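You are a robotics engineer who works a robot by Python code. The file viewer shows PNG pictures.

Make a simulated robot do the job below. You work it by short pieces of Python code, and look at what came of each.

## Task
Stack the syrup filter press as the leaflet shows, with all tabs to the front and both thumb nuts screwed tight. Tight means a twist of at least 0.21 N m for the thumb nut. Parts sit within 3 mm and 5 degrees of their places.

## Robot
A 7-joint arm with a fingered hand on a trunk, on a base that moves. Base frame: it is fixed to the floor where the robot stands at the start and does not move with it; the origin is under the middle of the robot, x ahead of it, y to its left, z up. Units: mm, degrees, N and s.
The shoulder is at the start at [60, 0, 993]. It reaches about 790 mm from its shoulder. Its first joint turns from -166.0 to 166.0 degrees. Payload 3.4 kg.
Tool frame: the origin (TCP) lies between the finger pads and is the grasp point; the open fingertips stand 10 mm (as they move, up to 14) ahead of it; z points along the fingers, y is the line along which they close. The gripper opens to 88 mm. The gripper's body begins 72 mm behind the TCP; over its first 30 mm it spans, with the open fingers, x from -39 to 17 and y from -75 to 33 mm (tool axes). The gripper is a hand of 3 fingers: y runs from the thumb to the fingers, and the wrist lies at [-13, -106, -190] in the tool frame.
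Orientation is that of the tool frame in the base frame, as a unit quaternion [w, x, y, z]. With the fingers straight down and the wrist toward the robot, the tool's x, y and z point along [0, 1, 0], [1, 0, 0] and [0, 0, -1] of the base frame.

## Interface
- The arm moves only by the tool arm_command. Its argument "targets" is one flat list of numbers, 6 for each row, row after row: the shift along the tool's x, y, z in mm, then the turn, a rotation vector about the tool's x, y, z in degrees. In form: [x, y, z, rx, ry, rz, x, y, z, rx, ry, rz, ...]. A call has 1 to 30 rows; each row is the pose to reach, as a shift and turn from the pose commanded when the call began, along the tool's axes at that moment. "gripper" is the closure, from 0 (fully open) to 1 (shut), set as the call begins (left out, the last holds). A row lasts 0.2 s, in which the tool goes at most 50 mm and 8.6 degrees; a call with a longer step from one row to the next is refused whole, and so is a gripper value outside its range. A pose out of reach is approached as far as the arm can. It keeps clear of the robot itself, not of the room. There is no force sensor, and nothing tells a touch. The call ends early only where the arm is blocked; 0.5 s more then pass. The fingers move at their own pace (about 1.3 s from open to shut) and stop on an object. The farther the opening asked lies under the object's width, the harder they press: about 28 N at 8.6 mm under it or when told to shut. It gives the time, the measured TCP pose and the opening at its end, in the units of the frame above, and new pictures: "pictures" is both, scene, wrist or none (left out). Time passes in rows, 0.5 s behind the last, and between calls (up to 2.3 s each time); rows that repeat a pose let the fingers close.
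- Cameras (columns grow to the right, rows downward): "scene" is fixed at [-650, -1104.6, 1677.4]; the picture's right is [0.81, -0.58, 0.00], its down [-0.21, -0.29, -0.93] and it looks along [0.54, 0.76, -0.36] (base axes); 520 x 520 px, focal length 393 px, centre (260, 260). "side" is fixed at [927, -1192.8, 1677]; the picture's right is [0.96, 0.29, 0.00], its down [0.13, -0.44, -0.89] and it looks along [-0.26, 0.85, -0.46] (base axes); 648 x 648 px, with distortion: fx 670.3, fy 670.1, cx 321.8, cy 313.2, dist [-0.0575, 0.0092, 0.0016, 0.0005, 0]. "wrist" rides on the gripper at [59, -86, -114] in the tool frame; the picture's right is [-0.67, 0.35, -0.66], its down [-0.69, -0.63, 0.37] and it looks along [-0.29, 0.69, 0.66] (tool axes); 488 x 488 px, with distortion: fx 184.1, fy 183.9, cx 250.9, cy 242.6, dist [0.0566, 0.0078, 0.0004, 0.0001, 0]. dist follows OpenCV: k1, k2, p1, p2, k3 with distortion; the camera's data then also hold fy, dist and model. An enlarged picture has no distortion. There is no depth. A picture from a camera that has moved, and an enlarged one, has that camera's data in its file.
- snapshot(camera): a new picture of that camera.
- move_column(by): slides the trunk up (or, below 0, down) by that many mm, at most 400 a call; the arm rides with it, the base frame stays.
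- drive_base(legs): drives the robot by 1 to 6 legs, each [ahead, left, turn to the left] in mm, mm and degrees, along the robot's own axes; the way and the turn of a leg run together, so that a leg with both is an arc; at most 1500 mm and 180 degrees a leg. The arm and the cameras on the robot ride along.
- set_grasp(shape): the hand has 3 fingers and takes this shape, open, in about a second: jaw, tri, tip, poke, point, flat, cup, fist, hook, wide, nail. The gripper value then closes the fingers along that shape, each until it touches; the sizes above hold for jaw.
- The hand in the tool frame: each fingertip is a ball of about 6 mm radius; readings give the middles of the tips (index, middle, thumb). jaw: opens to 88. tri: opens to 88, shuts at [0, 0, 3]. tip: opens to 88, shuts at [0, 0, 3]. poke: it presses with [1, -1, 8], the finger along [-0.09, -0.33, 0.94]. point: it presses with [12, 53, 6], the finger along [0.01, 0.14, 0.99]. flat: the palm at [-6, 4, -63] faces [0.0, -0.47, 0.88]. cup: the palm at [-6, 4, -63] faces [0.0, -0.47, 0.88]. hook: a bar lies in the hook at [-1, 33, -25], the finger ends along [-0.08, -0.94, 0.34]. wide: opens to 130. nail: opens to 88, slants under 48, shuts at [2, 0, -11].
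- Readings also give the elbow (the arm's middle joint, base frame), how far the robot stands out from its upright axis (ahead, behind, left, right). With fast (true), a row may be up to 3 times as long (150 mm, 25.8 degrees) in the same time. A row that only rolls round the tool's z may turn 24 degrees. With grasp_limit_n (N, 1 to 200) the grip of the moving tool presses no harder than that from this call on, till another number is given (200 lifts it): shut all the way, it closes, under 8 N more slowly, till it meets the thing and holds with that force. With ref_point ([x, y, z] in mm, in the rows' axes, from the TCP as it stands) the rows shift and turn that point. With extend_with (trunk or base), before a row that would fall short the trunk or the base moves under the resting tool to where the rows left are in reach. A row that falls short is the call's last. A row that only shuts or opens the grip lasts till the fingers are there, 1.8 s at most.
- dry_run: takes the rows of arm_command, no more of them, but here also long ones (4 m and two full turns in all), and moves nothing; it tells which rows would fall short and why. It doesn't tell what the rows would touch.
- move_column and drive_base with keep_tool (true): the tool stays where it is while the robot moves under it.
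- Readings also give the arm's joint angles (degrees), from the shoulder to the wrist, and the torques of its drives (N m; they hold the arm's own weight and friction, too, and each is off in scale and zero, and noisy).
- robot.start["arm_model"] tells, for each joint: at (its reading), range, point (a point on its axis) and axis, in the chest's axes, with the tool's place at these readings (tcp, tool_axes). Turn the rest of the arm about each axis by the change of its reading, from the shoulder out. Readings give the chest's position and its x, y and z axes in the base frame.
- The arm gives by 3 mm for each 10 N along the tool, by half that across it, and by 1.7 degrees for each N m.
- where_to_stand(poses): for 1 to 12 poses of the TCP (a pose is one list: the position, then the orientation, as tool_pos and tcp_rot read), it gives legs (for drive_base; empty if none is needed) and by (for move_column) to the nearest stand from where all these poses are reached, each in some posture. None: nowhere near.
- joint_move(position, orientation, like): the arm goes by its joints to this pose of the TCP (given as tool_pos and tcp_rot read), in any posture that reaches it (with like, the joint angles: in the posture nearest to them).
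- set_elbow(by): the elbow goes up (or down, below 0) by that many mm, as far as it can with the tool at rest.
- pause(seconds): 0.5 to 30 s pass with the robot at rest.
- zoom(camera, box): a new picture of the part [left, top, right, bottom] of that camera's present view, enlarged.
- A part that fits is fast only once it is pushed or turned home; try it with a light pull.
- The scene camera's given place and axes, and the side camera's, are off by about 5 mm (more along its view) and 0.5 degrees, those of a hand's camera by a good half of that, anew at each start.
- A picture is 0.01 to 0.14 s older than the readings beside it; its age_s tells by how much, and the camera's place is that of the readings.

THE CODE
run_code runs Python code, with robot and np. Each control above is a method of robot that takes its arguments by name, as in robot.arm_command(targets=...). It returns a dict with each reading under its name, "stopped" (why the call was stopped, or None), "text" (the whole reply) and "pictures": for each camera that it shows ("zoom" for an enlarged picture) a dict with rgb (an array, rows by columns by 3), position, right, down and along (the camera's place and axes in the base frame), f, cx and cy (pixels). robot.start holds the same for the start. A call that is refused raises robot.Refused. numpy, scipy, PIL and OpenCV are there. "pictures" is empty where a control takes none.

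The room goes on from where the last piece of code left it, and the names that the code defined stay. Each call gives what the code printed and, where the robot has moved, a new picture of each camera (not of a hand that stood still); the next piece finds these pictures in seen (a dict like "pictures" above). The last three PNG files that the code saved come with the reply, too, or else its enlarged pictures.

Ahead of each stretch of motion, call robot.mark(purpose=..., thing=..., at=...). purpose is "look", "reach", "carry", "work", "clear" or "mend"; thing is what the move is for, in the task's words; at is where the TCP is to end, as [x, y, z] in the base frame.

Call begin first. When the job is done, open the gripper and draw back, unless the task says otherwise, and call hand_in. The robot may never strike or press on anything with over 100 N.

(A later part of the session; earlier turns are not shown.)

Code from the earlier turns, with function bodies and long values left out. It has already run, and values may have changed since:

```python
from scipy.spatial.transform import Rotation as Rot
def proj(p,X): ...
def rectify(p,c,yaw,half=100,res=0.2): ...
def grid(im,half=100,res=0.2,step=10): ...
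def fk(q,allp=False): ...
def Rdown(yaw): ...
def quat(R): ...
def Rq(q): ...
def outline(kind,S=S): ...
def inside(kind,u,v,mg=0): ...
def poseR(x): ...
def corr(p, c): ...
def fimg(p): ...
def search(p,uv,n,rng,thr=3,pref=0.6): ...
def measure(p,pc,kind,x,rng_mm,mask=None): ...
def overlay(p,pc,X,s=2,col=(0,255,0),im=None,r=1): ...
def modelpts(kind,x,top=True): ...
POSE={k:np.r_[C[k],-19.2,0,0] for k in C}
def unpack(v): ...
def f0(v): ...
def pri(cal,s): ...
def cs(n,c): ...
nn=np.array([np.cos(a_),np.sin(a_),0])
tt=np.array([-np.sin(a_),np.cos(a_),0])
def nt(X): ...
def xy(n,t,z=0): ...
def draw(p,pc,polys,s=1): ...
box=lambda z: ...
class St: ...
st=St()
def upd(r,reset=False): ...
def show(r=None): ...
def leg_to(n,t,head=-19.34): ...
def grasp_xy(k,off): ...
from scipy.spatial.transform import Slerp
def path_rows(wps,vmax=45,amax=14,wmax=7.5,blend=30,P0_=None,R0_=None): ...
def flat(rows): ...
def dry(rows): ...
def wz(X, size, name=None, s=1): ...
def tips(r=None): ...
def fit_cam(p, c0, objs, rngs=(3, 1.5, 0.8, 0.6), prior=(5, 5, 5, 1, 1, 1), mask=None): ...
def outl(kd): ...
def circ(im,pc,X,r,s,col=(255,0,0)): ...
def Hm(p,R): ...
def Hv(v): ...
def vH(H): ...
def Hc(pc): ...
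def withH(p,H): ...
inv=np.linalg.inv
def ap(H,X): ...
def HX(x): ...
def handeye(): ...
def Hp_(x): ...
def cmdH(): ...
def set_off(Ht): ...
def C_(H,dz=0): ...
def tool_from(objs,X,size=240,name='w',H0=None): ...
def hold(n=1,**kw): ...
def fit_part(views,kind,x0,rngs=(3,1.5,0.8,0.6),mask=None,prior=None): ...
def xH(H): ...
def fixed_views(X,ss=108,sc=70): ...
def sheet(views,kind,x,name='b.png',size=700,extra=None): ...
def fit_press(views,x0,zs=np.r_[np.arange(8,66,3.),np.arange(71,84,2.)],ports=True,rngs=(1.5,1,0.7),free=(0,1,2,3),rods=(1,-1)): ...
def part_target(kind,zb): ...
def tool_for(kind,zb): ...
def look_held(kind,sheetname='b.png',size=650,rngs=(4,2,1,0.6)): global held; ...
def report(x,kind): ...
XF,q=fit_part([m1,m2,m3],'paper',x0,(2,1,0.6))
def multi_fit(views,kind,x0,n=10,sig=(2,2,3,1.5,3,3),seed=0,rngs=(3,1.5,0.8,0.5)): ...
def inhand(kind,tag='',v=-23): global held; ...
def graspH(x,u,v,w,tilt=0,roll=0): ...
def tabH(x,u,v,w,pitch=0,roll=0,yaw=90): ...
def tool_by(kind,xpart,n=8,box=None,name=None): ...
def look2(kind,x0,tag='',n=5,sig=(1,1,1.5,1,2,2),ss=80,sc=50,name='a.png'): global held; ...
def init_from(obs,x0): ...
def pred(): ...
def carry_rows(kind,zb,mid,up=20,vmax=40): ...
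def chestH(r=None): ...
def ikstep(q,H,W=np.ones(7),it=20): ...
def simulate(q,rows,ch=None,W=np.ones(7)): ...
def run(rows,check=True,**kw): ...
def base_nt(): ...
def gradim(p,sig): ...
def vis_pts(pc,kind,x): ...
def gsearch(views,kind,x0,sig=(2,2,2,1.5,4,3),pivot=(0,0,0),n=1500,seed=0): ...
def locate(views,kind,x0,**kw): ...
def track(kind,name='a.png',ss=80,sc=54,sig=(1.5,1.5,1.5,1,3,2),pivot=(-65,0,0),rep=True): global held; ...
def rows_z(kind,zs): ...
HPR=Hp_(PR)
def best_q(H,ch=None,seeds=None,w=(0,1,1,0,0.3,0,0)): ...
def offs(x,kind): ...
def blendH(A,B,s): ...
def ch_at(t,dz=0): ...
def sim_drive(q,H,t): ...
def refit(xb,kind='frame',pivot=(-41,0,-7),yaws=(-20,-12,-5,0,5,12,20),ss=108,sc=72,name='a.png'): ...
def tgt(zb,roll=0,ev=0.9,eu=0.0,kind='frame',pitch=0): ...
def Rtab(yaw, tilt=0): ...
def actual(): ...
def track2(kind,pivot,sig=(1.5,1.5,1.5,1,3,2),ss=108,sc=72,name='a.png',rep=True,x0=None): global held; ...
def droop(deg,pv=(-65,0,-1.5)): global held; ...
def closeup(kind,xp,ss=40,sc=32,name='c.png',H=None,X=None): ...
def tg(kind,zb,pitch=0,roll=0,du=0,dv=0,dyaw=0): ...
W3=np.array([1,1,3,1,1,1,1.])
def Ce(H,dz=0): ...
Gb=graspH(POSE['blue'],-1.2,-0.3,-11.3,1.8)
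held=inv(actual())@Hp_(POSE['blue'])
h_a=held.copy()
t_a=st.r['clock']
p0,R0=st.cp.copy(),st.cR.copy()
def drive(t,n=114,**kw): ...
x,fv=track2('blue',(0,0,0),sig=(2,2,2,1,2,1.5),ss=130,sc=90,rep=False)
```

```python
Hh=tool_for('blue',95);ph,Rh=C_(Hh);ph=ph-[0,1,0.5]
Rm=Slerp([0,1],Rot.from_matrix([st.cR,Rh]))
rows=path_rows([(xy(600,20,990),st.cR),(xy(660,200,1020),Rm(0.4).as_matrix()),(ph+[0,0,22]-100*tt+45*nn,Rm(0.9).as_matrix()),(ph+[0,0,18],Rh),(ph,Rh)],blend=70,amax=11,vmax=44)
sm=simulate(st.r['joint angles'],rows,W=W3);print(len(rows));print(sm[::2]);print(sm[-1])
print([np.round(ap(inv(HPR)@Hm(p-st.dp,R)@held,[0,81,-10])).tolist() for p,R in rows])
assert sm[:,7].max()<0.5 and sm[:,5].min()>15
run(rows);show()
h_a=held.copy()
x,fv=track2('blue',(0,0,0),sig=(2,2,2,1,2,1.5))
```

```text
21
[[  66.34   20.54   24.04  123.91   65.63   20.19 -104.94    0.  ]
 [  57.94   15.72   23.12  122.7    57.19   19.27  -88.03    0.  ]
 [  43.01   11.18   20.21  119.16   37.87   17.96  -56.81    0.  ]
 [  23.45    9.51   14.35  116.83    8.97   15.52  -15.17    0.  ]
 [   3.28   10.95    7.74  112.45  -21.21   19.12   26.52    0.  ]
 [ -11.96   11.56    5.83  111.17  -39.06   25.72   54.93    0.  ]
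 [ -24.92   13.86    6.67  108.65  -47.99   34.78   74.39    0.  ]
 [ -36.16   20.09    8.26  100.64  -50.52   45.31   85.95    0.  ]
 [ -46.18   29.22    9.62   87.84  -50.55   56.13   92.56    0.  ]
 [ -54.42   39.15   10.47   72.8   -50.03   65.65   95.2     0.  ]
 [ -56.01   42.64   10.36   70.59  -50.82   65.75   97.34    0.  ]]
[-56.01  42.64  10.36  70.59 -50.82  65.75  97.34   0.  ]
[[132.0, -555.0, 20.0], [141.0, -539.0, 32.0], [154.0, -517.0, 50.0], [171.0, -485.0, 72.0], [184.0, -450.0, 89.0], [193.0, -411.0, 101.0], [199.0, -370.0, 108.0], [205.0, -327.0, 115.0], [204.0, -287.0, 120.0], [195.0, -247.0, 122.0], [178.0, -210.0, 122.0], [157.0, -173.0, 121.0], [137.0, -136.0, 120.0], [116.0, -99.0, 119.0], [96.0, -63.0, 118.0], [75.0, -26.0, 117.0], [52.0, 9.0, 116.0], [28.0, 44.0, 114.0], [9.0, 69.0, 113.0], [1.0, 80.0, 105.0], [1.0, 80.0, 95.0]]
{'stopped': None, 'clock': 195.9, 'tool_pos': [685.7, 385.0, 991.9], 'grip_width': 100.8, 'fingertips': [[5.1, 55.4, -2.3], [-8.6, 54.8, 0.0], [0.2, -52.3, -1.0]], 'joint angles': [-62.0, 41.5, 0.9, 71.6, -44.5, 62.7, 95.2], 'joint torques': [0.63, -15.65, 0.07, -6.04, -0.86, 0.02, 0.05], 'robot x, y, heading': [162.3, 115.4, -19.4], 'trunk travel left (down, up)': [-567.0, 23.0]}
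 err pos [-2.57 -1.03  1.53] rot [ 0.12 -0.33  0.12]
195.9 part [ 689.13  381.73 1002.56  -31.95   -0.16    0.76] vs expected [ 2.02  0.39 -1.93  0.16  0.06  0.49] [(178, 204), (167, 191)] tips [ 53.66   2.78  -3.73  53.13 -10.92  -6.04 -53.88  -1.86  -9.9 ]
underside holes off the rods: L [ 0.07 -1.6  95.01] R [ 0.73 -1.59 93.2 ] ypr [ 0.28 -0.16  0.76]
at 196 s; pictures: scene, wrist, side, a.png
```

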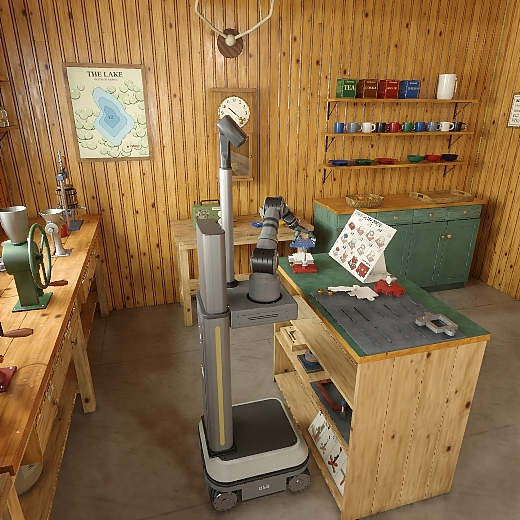

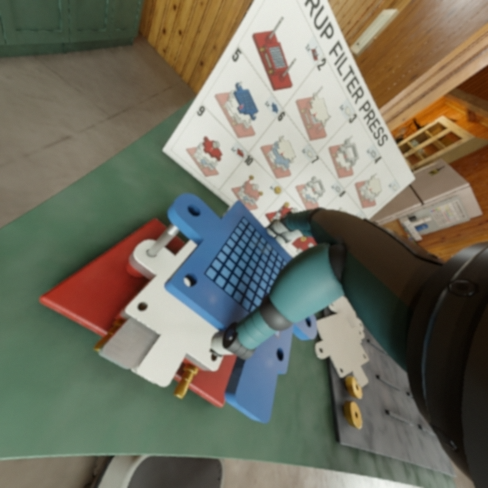

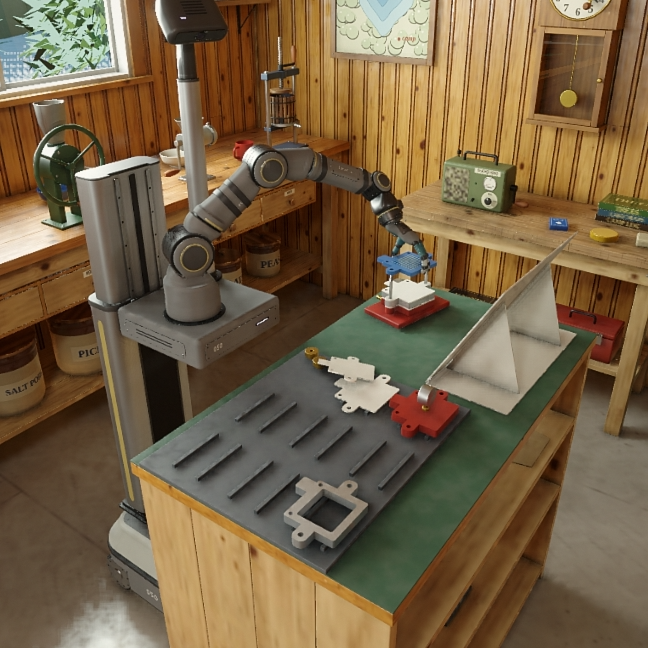

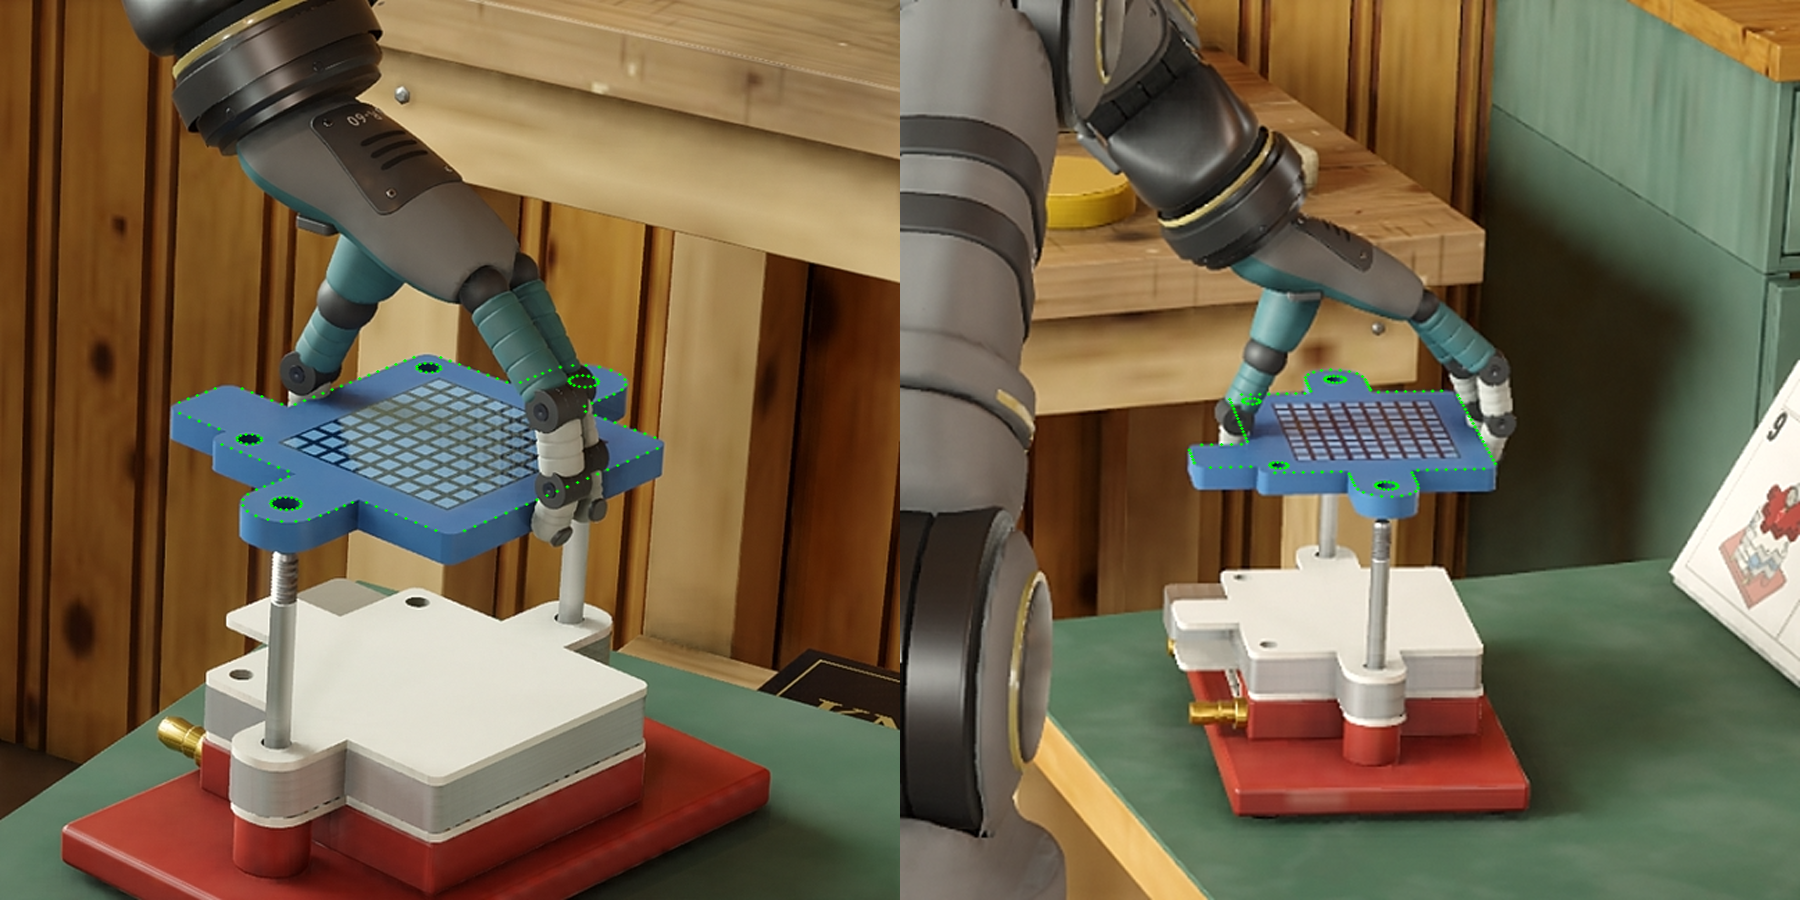

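```python
run([tg('blue',z,du=-0.2,dv=-0.3) for z in (92.5,89.5,86,81)]);show()
x,fv=track2('blue',(0,0,0),sig=(1,1,1.5,1,2,2))
```

```text
{'stopped': None, 'clock': 197.1, 'tool_pos': [686.5, 387.2, 978.3], 'grip_width': 100.8, 'fingertips': [[5.1, 55.4, -2.3], [-9.1, 56.2, 0.1], [0.2, -52.3, -1.0]], 'joint angles': [-62.4, 43.7, 0.7, 70.2, -44.5, 63.3, 95.6], 'joint torques': [0.44, -15.1, 0.22, -5.94, -0.84, 0.09, 0.08], 'robot x, y, heading': [162.3, 115.4, -19.4], 'trunk travel left (down, up)': [-567.0, 23.0]}
 err pos [-1.96 -0.27  1.  ] rot [-0.15 -0.29 -0.14]
197.1 part [689.71 383.11 990.47 -32.58  -0.23  -0.47] vs expected [-0.31 -0.92  1.54 -0.1  -0.11 -0.22] [(187, 204), (140, 185)] tips [ 53.41   3.84  -5.36  54.3  -10.35  -7.76 -54.14  -0.96 -11.33]
underside holes off the rods: L [ 0.59 -0.34 81.45] R [-0.25 -0.33 82.57] ypr [-0.35 -0.23 -0.47]
at 197 s; pictures: scene, wrist, side, a.png
```

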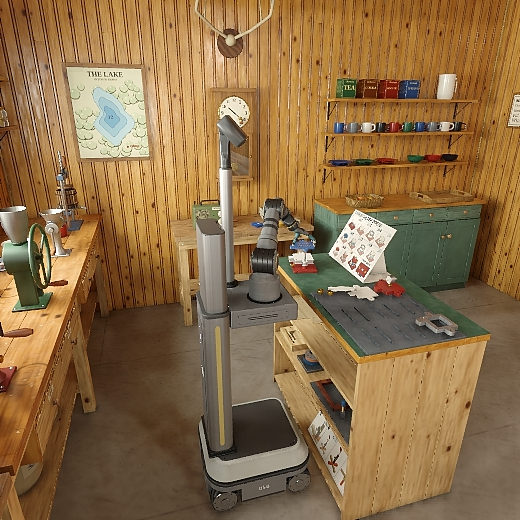

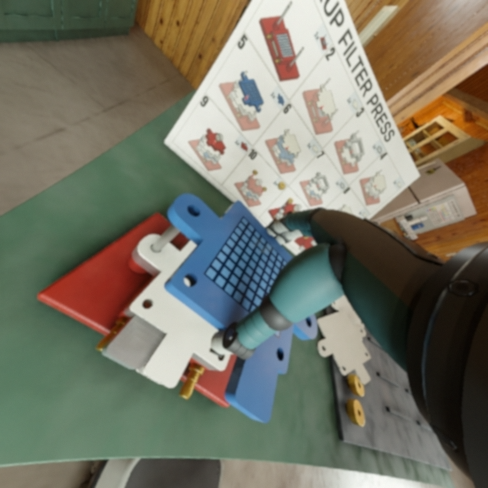

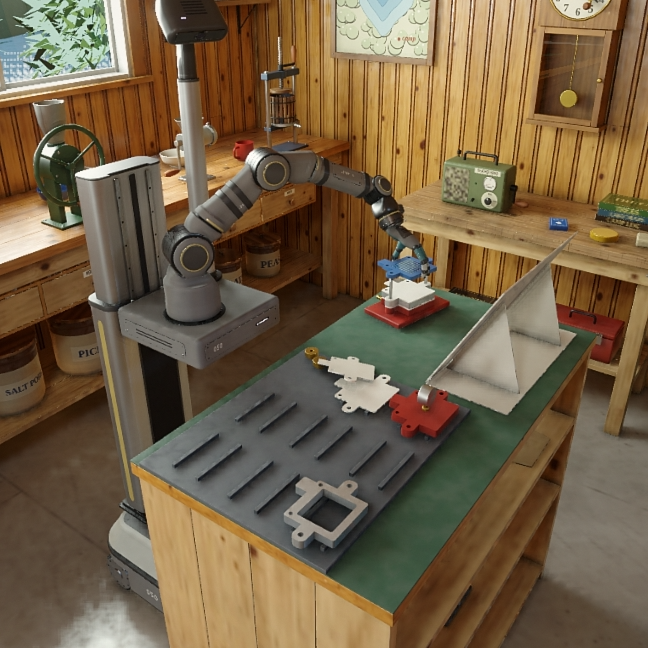

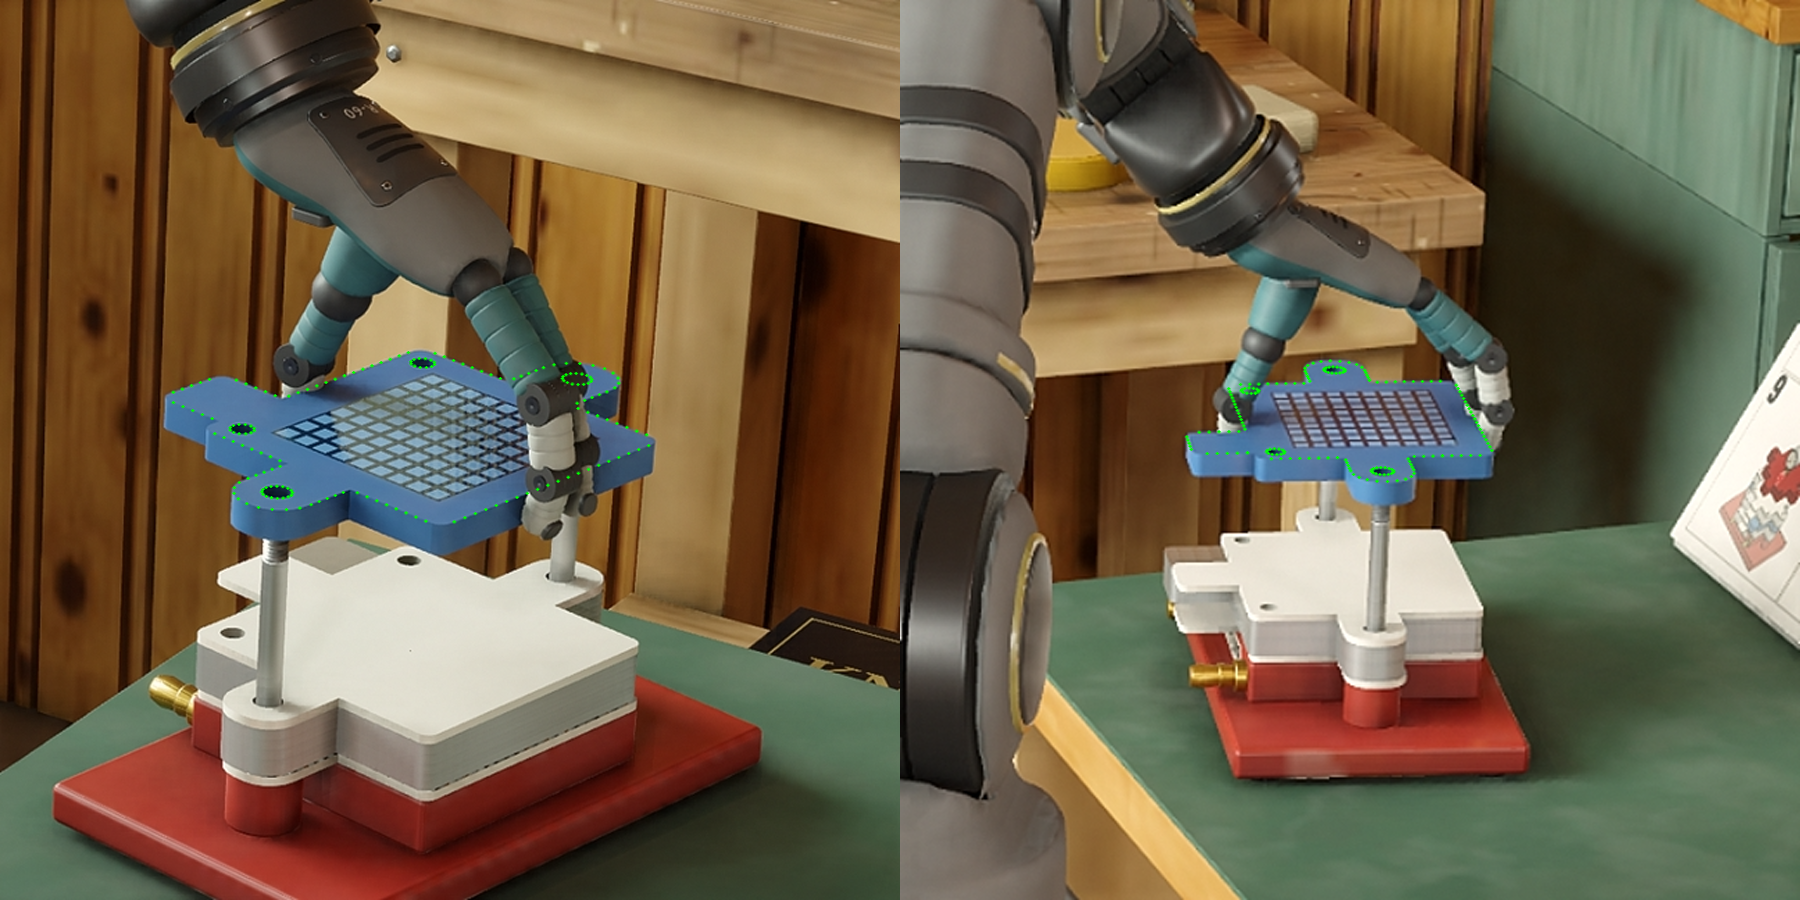

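```python
run([tg('blue',z,du=-0.3,dv=-0.2) for z in (77,69,59,48,38,32,29.5)]);show()
x,fv=track2('blue',(0,0,0),sig=(1,1,3,1,2,2))
print('tips in press',ap(inv(HPR)@actual(),st.r['fingertips']))
```

```text
{'stopped': None, 'clock': 198.8, 'tool_pos': [687.6, 388.4, 925.7], 'grip_width': 99.8, 'fingertips': [[5.7, 55.9, -2.3], [-9.6, 55.2, -0.2], [0.2, -52.3, -1.0]], 'joint angles': [-62.9, 48.2, -0.6, 72.8, -46.1, 57.1, 100.5], 'joint torques': [0.62, -15.47, 0.02, -5.92, -0.77, 0.09, 0.06], 'robot x, y, heading': [162.3, 115.4, -19.4], 'trunk travel left (down, up)': [-567.0, 23.0]}
 err pos [-0.53  0.57  0.91] rot [-0.32 -0.16  0.02]
198.8 part [689.93 383.11 937.09 -31.94   0.43  -0.76] vs expected [-0.9  -1.16 -0.77  0.12  0.41 -0.54] [(172, 195), (153, 181)] tips [ 54.1    5.82  -4.12  53.46  -9.45  -6.44 -53.92   0.71 -10.93]
underside holes off the rods: L [-0.11 -0.27 27.74] R [ 0.59 -0.26 29.53] ypr [ 0.29  0.43 -0.76]
tips in press [[ 54.35   5.9   34.1 ]
 [ 53.77  -9.4   31.98]
 [-53.68   0.16  28.16]]
at 199 s; pictures: scene, wrist, side, a.png
```

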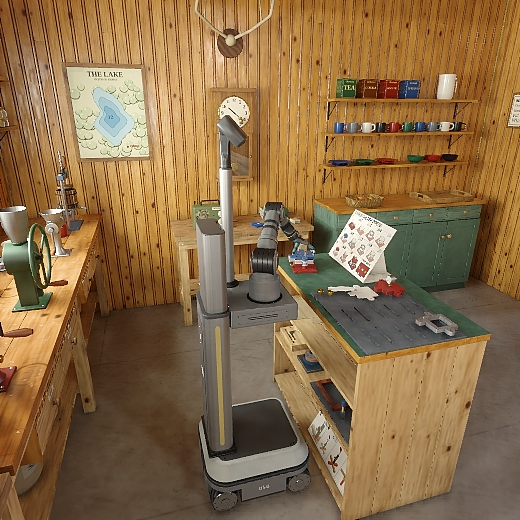

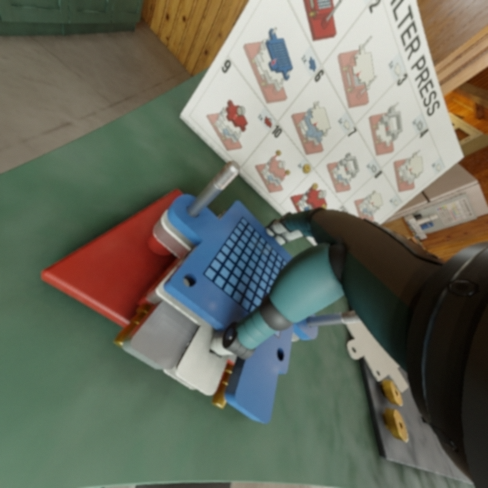

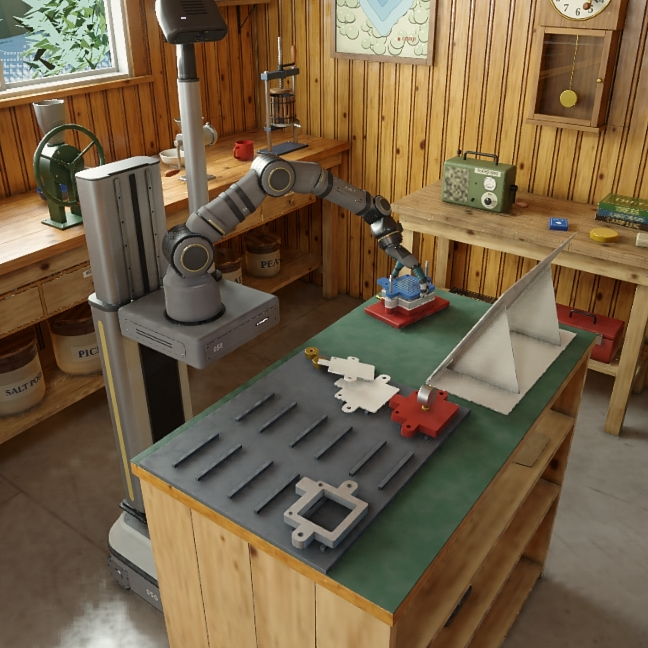

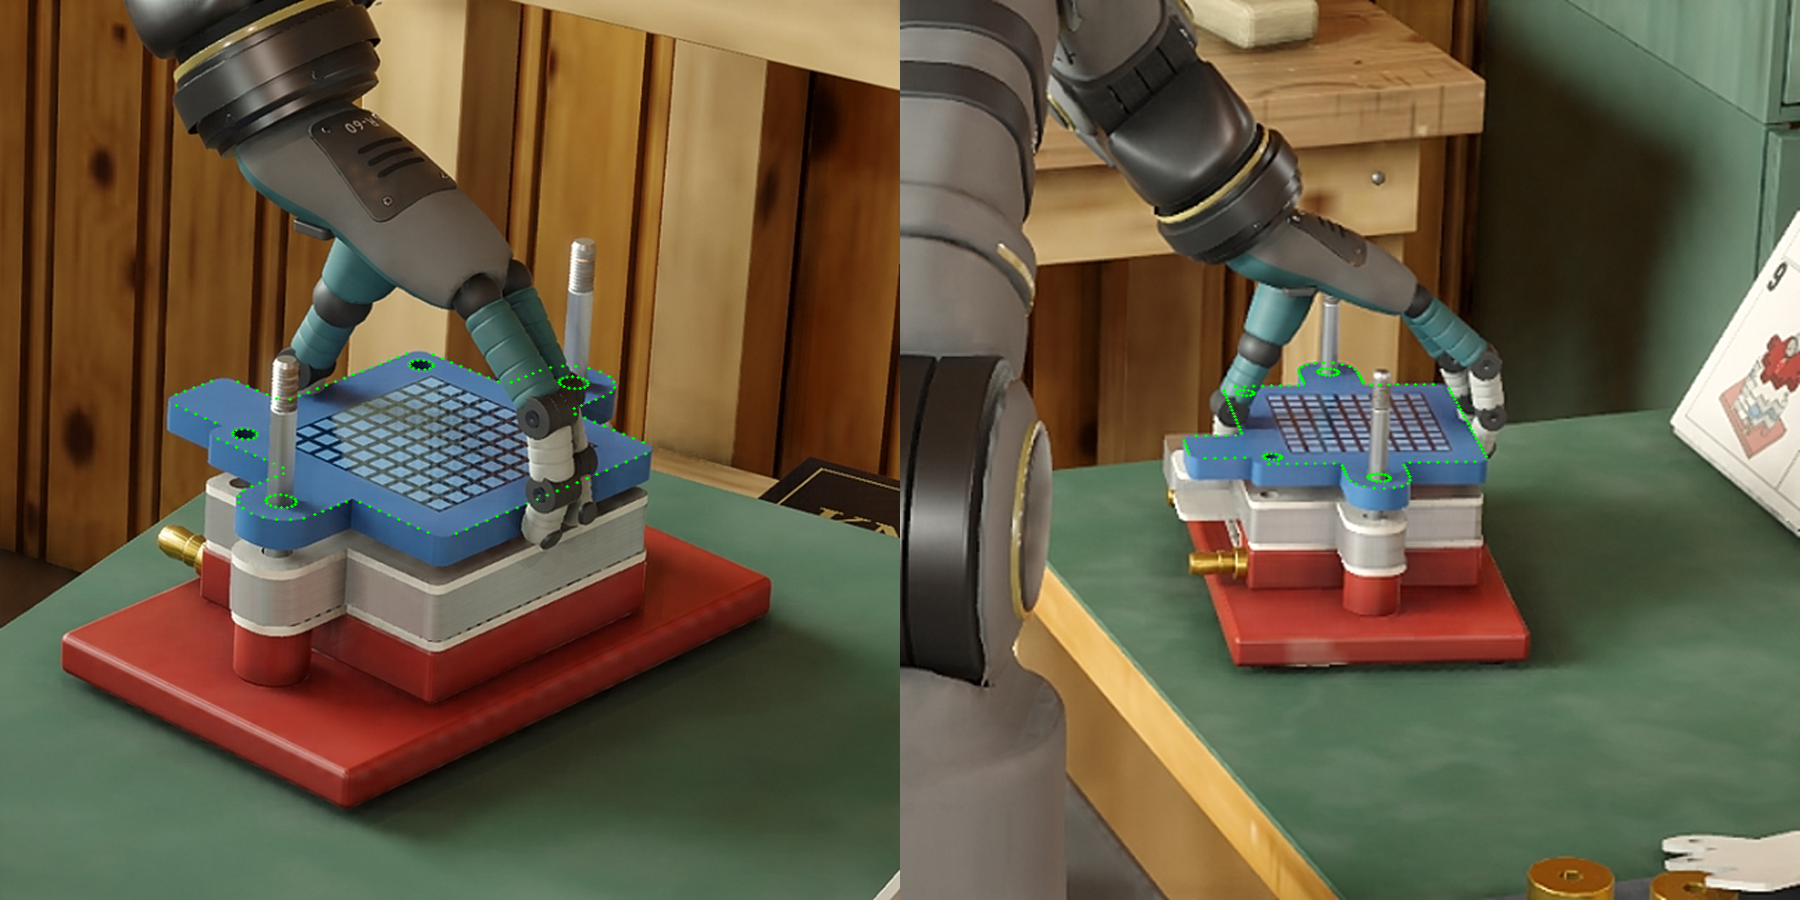

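```python
f2v=fixed_views(XF[:3],110,76)
xf,q=fit_part(f2v,'paper',XF,(2,1,0.7,0.5));print('fallen',xf,xf-XF,q);XF=xf
Gf=graspH(XF,0,-62.8,0.6,1.5)
print(ap(Gf,np.array([[5,24.5,3],[-9.3,24.5,3],[0,-24.5,2.5]])))
err=st.p-st.cp
up=-Gf[:3,2]
pe,Re=C_(Gf);pe=pe+35*up
Rm=Slerp([0,1],Rot.from_matrix([st.cR,Re]))
for m,s in(((600,420,1020),0.3),((640,400,1020),0.5),((620,400,1020),0.7)):
    rows=path_rows([(st.cp+[0,0,85],st.cR),(xy(*m),Rm(s).as_matrix()),(pe+25*up,Re),(pe,Re)],blend=55,vmax=46,amax=14,wmax=8)
    sm=simulate(st.r['joint angles'],rows+[C_(Gf)],W=W3);print(len(rows));print(sm[::2]);print(sm[-1])
print([np.round(ap(inv(HPR),p-st.dp)).tolist() for p,R in rows])
```

```text
fallen [628.87  28.46 886.21   8.69  10.2  -14.01] [ 0.1   0.24 -0.09  0.14 -0.04  0.07] [(197, 201), (177, 210)]
[[663.47 -23.41 893.95]
 [666.17 -37.04 897.35]
 [616.64 -35.68 903.07]]
14
[[-62.88  46.81  -0.41  72.68 -45.42  58.27  99.38   0.  ]
 [-61.66  40.26   0.14  72.12 -43.1   62.96  93.21   0.01]
 [-53.23  28.78  -0.1   86.9  -43.35  53.38  82.58   0.  ]
 [-42.17  20.6   -0.66  98.17 -41.84  42.47  67.87   0.  ]
 [-29.52  14.78  -0.55 109.18 -36.36  29.64  43.86   0.  ]
 [-12.68  13.26   2.45 115.67 -20.    19.86   5.89   0.  ]
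 [  1.95  16.34   7.77 116.97  -4.54  15.9  -25.26   0.  ]
 [  4.04  22.99   7.68 118.39  -4.83   7.92 -27.37   0.01]]
[  4.04  22.99   7.68 118.39  -4.83   7.92 -27.37   0.01]
15
[[-62.89  46.88  -0.42  72.69 -45.45  58.21  99.45   0.  ]
 [-61.76  40.87   0.15  71.54 -43.12  63.    93.31   0.01]
 [-53.11  31.55   0.33  82.72 -42.56  54.17  79.84   0.  ]
 [-41.43  25.9    0.6   90.04 -39.32  44.22  61.23   0.  ]
 [-29.39  21.73   1.55  96.79 -33.19  35.13  39.88   0.  ]
 [-16.88  16.46   3.26 108.65 -25.13  24.8   16.37   0.  ]
 [ -0.43  14.91   8.11 115.67  -9.19  18.41 -17.01   0.  ]
 [  3.86  18.15   9.2  117.54  -6.36  13.63 -24.32   0.  ]]
[  4.95  23.05   8.68 118.38  -7.3    7.95 -25.12   0.  ]
14
[[-62.88  46.79  -0.41  72.67 -45.41  58.28  99.36   0.  ]
 [-61.58  40.23   0.14  72.06 -43.08  62.97  93.08   0.01]
 [-51.36  29.01   0.77  86.19 -41.96  51.44  73.87   0.  ]
 [-37.74  22.49   1.81  94.29 -35.69  40.7   47.1    0.  ]
 [-24.76  17.5    2.81 103.74 -27.88  30.93  23.64   0.  ]
 [-10.34  14.47   4.64 113.36 -16.7   21.47  -1.87   0.  ]
 [  2.29  16.33   8.15 116.96  -4.91  15.93 -24.93   0.  ]
 [  4.26  23.01   7.92 118.39  -5.43   7.93 -26.83   0.01]]
[  4.26  23.01   7.92 118.39  -5.43   7.93 -26.83   0.01]
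[[-1.0, -0.0, 42.0], [-1.0, -0.0, 70.0], [6.0, -8.0, 103.0], [28.0, -34.0, 116.0], [57.0, -69.0, 118.0], [87.0, -105.0, 120.0], [116.0, -140.0, 121.0], [137.0, -178.0, 117.0], [149.0, -219.0, 107.0], [158.0, -262.0, 93.0], [166.0, -305.0, 79.0], [174.0, -344.0, 66.0], [177.0, -363.0, 50.0], [178.0, -367.0, 37.0]]
at 199 s; pictures: 593_zoom.png, 594_zoom.png
```

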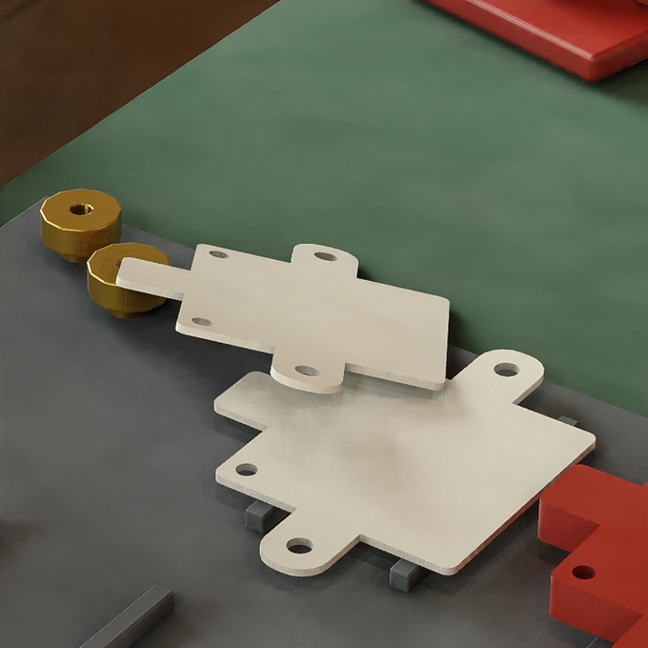

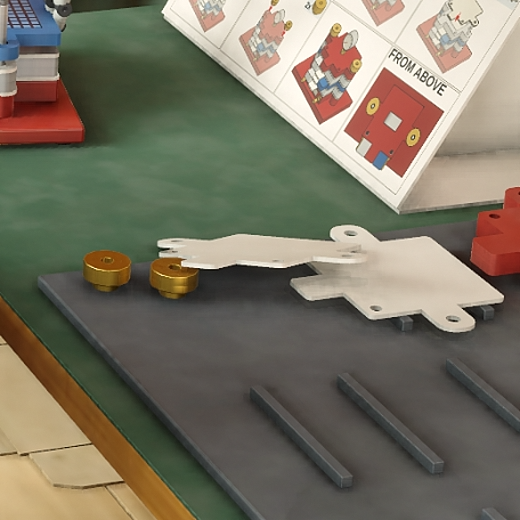

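```python
robot.mark(purpose='clear',thing='blue plate',at=[float(a) for a in st.cp+[0,0,85]])
hold(1,gripper=0.1)
fv=fixed_views(xH(part_target('blue',22))[:3],100,70)
x,q=locate(fv,'blue',xH(part_target('blue',22)),sig=(1,1,2,1,2,2));print(q);report(x,'blue');sheet(fv,'blue',x,'a.png',900)
if abs(offs(x,'blue')[:,2]-22).max()<1:
    st.cp=st.cp+[-0.5,0.5,0.3]
    rows=path_rows([(st.cp+[0,0,85],st.cR),(xy(640,400,1020),Rm(0.5).as_matrix()),(pe+25*up,Re),(pe,Re)],blend=55,vmax=46,amax=14,wmax=8)
    robot.mark(purpose='reach',thing='paper',at=[float(a) for a in C_(Gf)[0]])
    run(rows)
    r=robot.set_grasp(shape='jaw');upd(r);show()
    Ht,pc=tool_by('paper',XF,name='b.png')
    print(xH(inv(Gf)@Ht),xH(inv(Gf)@actual()))
    fvf=closeup('paper',XF,110,76,name='c.png',H=Ht)
```

```text
[(165, 189), (169, 187)]
underside holes off the rods: L [-0.31 -0.35 22.06] R [ 0.3  -0.35 22.09] ypr [ 0.26 -0.08 -0.02]
{'stopped': None, 'clock': 205.2, 'tool_pos': [642.5, -16.9, 933.8], 'grip_width': 81.5, 'fingertips': [[5.4, 50.1, 1.0], [-8.6, 49.5, 2.2], [1.3, -51.6, 1.3]], 'joint angles': [8.3, 18.4, 14.3, 117.3, -12.9, 14.3, -18.5], 'joint torques': [0.79, -8.83, 0.86, -4.9, 0.04, -0.4, 0.0], 'robot x, y, heading': [162.3, 115.4, -19.4], 'trunk travel left (down, up)': [-567.0, 23.0]}
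 err pos [-1.09  0.96  0.59] rot [-0.    0.15  0.01]
fit [(157, 180)] offset [-0.13  3.09 -2.48] [ 0.01  0.   -0.09]
[  1.13  -0.73 -35.56  -0.08  -0.02  -0.02] [  0.99  -1.01 -35.7   -0.05   0.02   0.14]
at 205 s; pictures: scene, wrist, side, a.png, b.png, c.png
```

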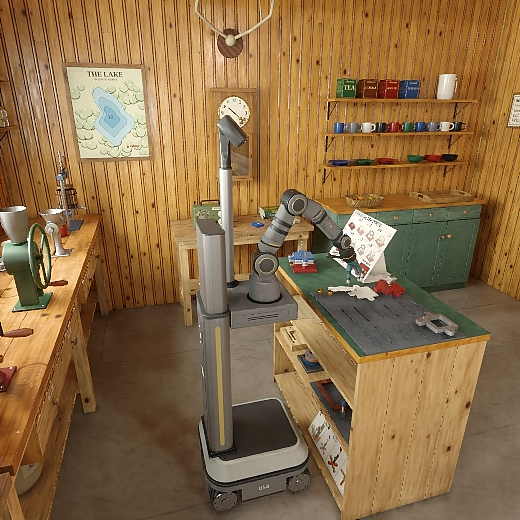

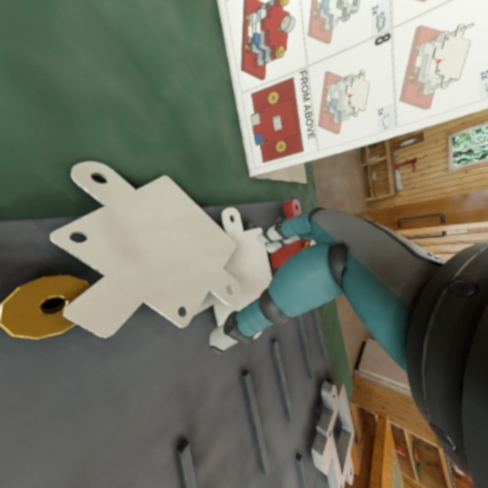

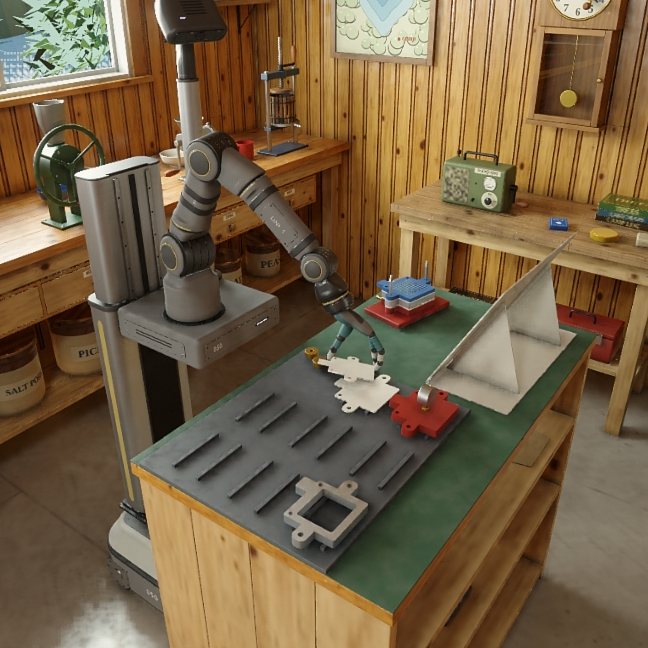

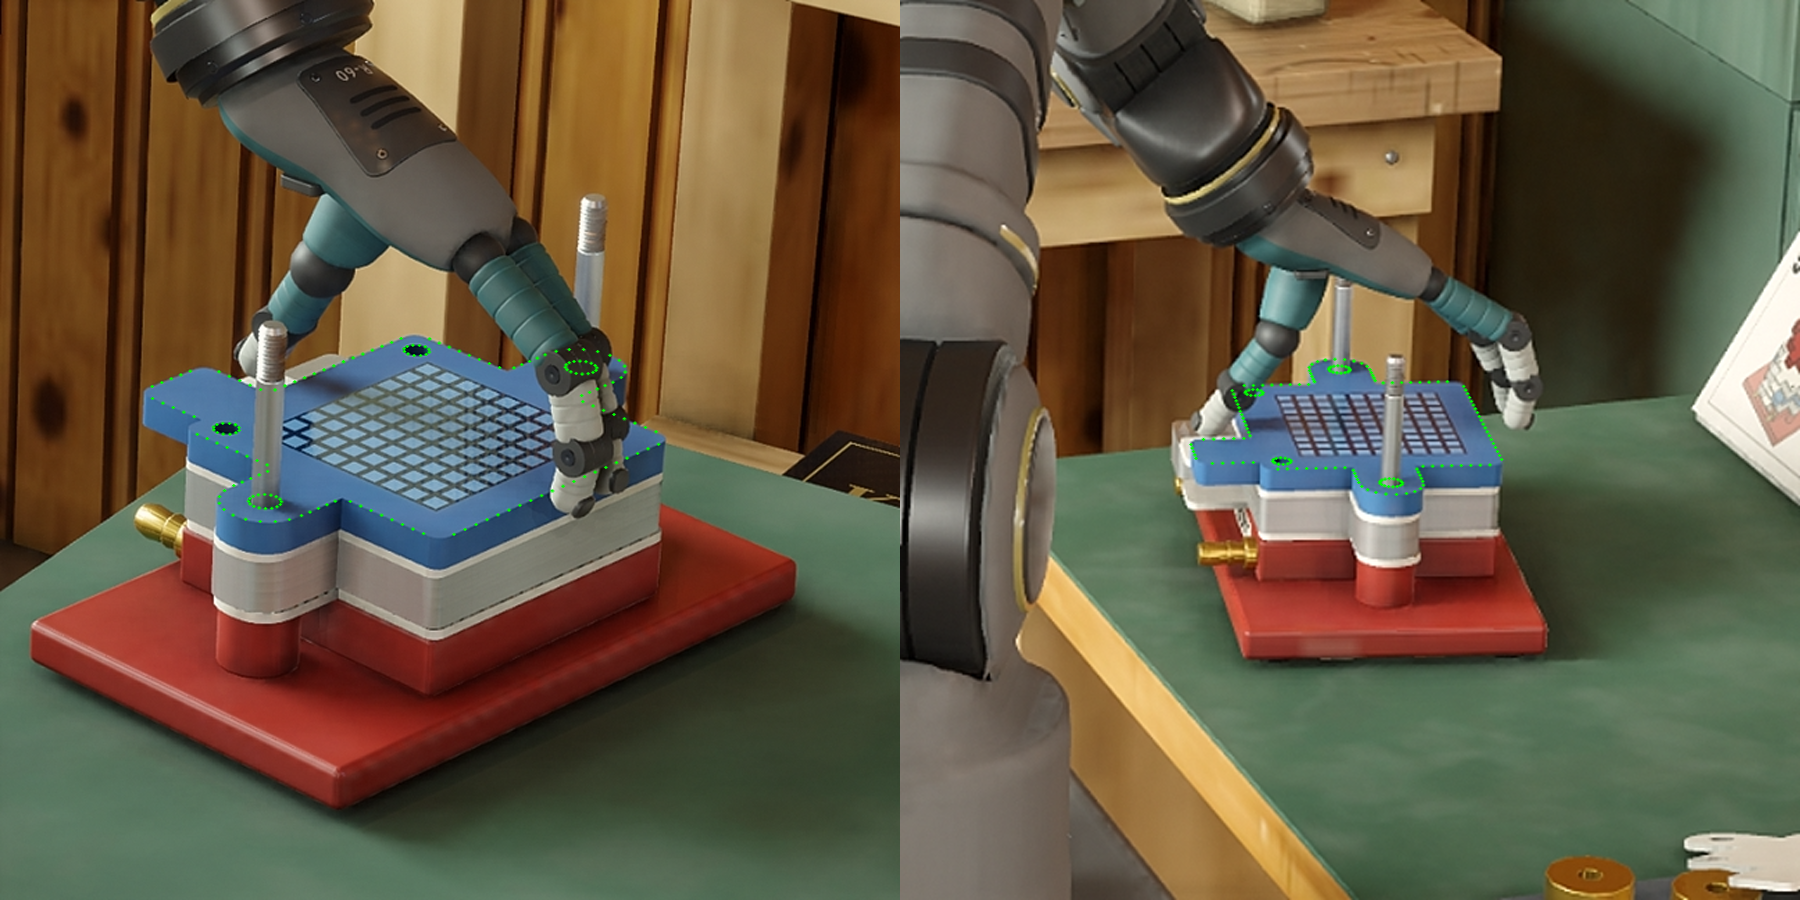

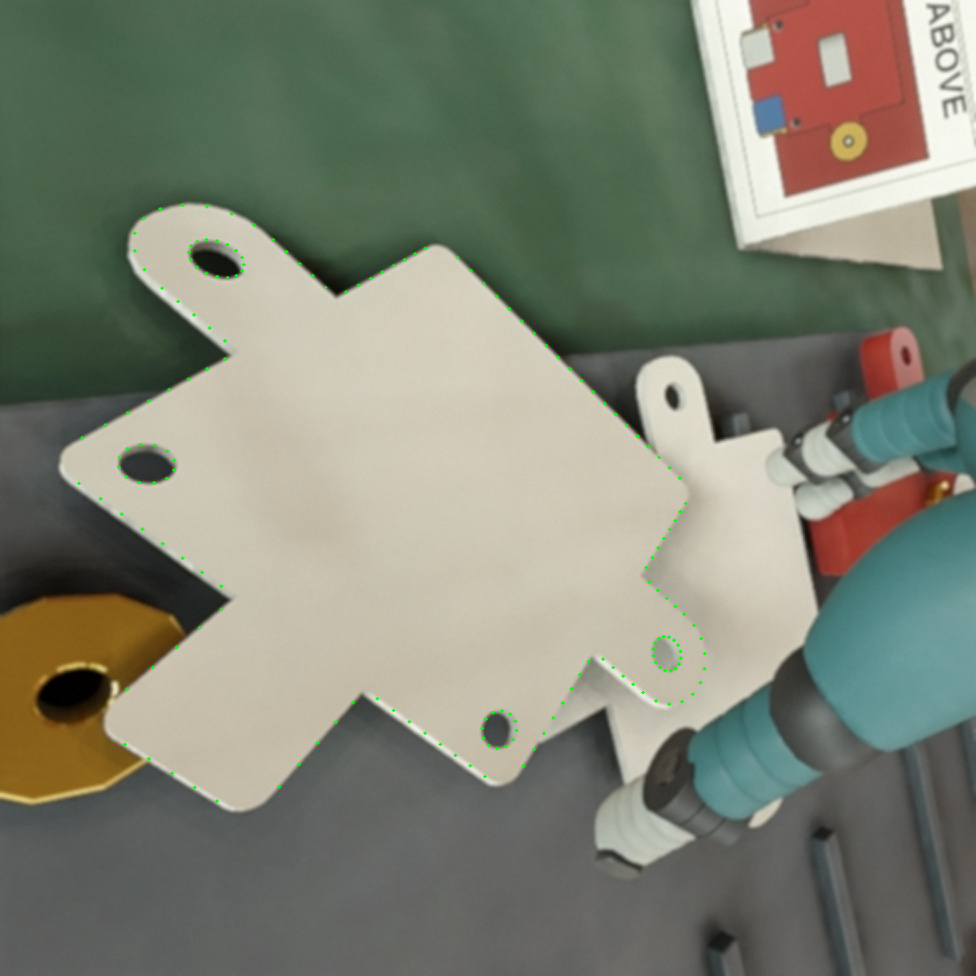

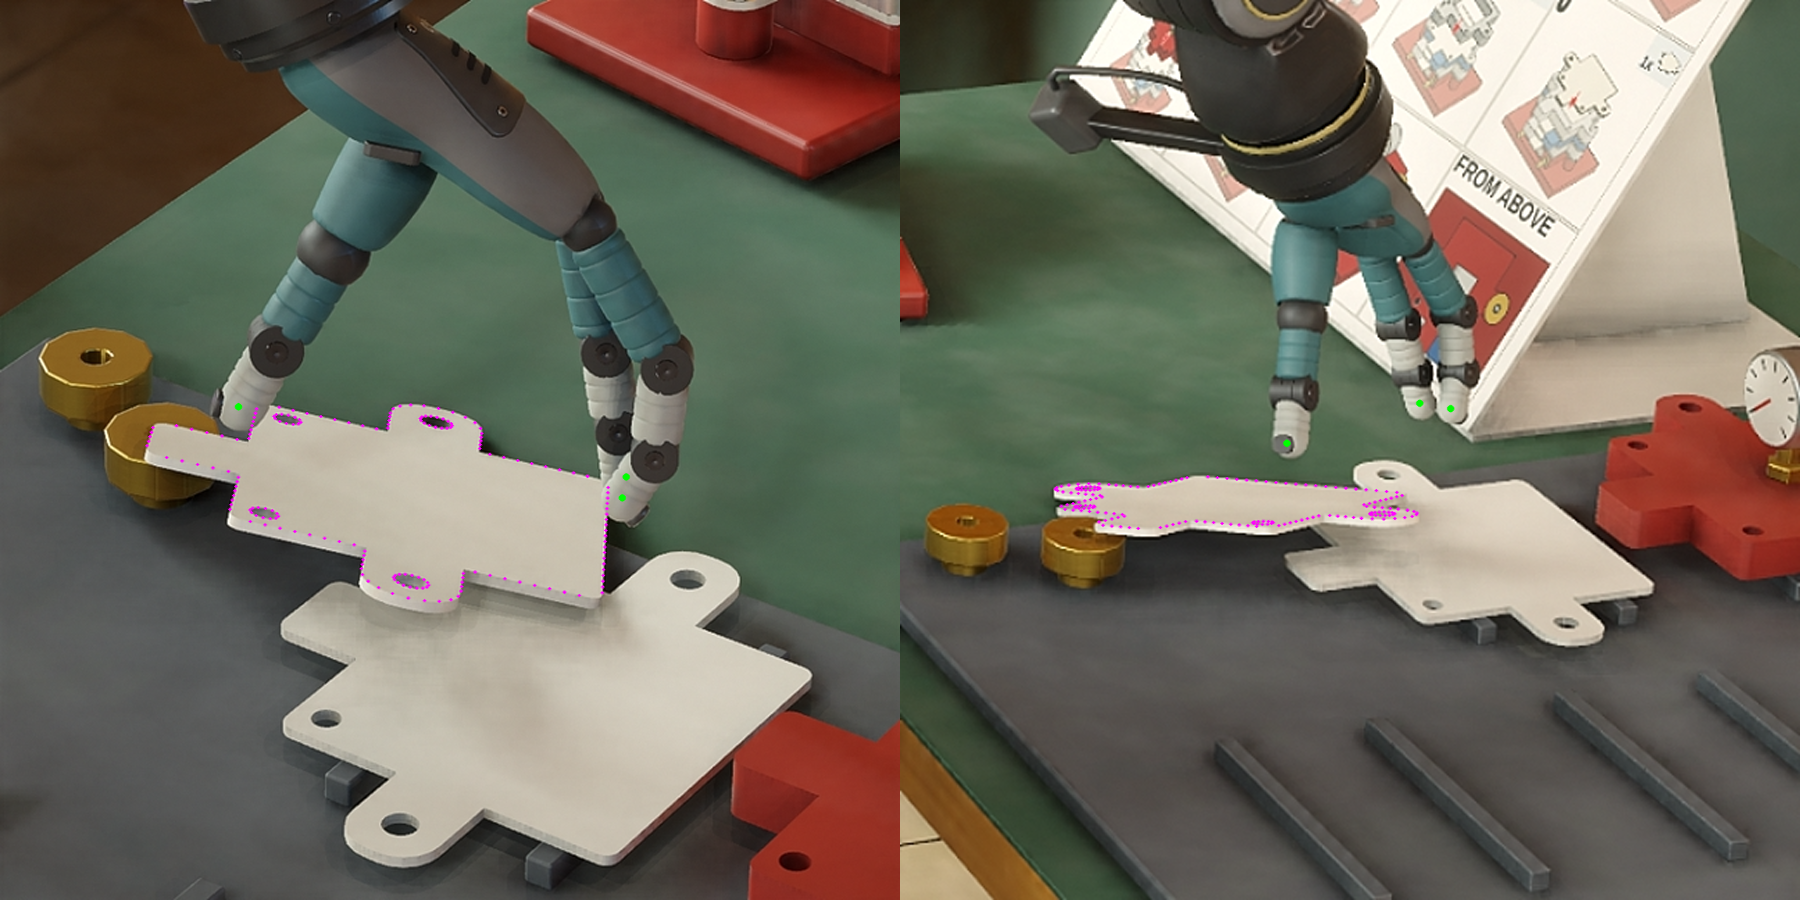

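```python
st.dp=np.array([-1.1,4.1,-2.0])
err=(st.p-st.cp)
Gf=graspH(XF,0,-62.9,0.7,1.5)
def Gat(dv,dw): return Ce(graspH(XF,0,-62.9+dv,0.7+dw,1.5))
run([Gat(-1,26),Gat(-2.5,15),Gat(-2.5,6),Gat(-2,1.5),Gat(0,0)],gripper=0.6);show()
Ht,pc=tool_by('paper',XF,name='b.png')
print(ap(inv(Hp_(XF))@Ht,st.r['fingertips']));print(ap(inv(Hp_(XF))@actual(),st.r['fingertips']))
fvf=closeup('paper',XF,48,36,name='c.png',H=Ht)
```

```text
{'stopped': None, 'clock': 207.0, 'tool_pos': [640.6, -27.7, 898.6], 'grip_width': 38.1, 'fingertips': [[4.9, 23.6, 2.6], [-9.1, 23.6, 2.4], [0.4, -26.7, 3.4]], 'joint angles': [7.5, 23.6, 11.6, 117.7, -14.6, 8.6, -18.5], 'joint torques': [0.7, -9.59, 0.79, -4.5, 0.08, -0.37, -0.01], 'robot x, y, heading': [162.3, 115.4, -19.4], 'trunk travel left (down, up)': [-567.0, 23.0]}
 err pos [-0.25  0.44 -0.68] rot [-0.    0.15  0.01]
fit [(162, 179)] offset [-0.45  3.6  -1.99] [-0.05 -0.04 -0.06]
[[ 24.12 -58.35  -1.92]
 [ 24.13 -72.35  -1.73]
 [-26.14 -62.92  -4.02]]
[[ 24.62 -58.34  -2.57]
 [ 24.63 -72.34  -2.37]
 [-25.64 -62.88  -4.56]]
at 207 s; pictures: scene, wrist, side, b.png, c.png
```

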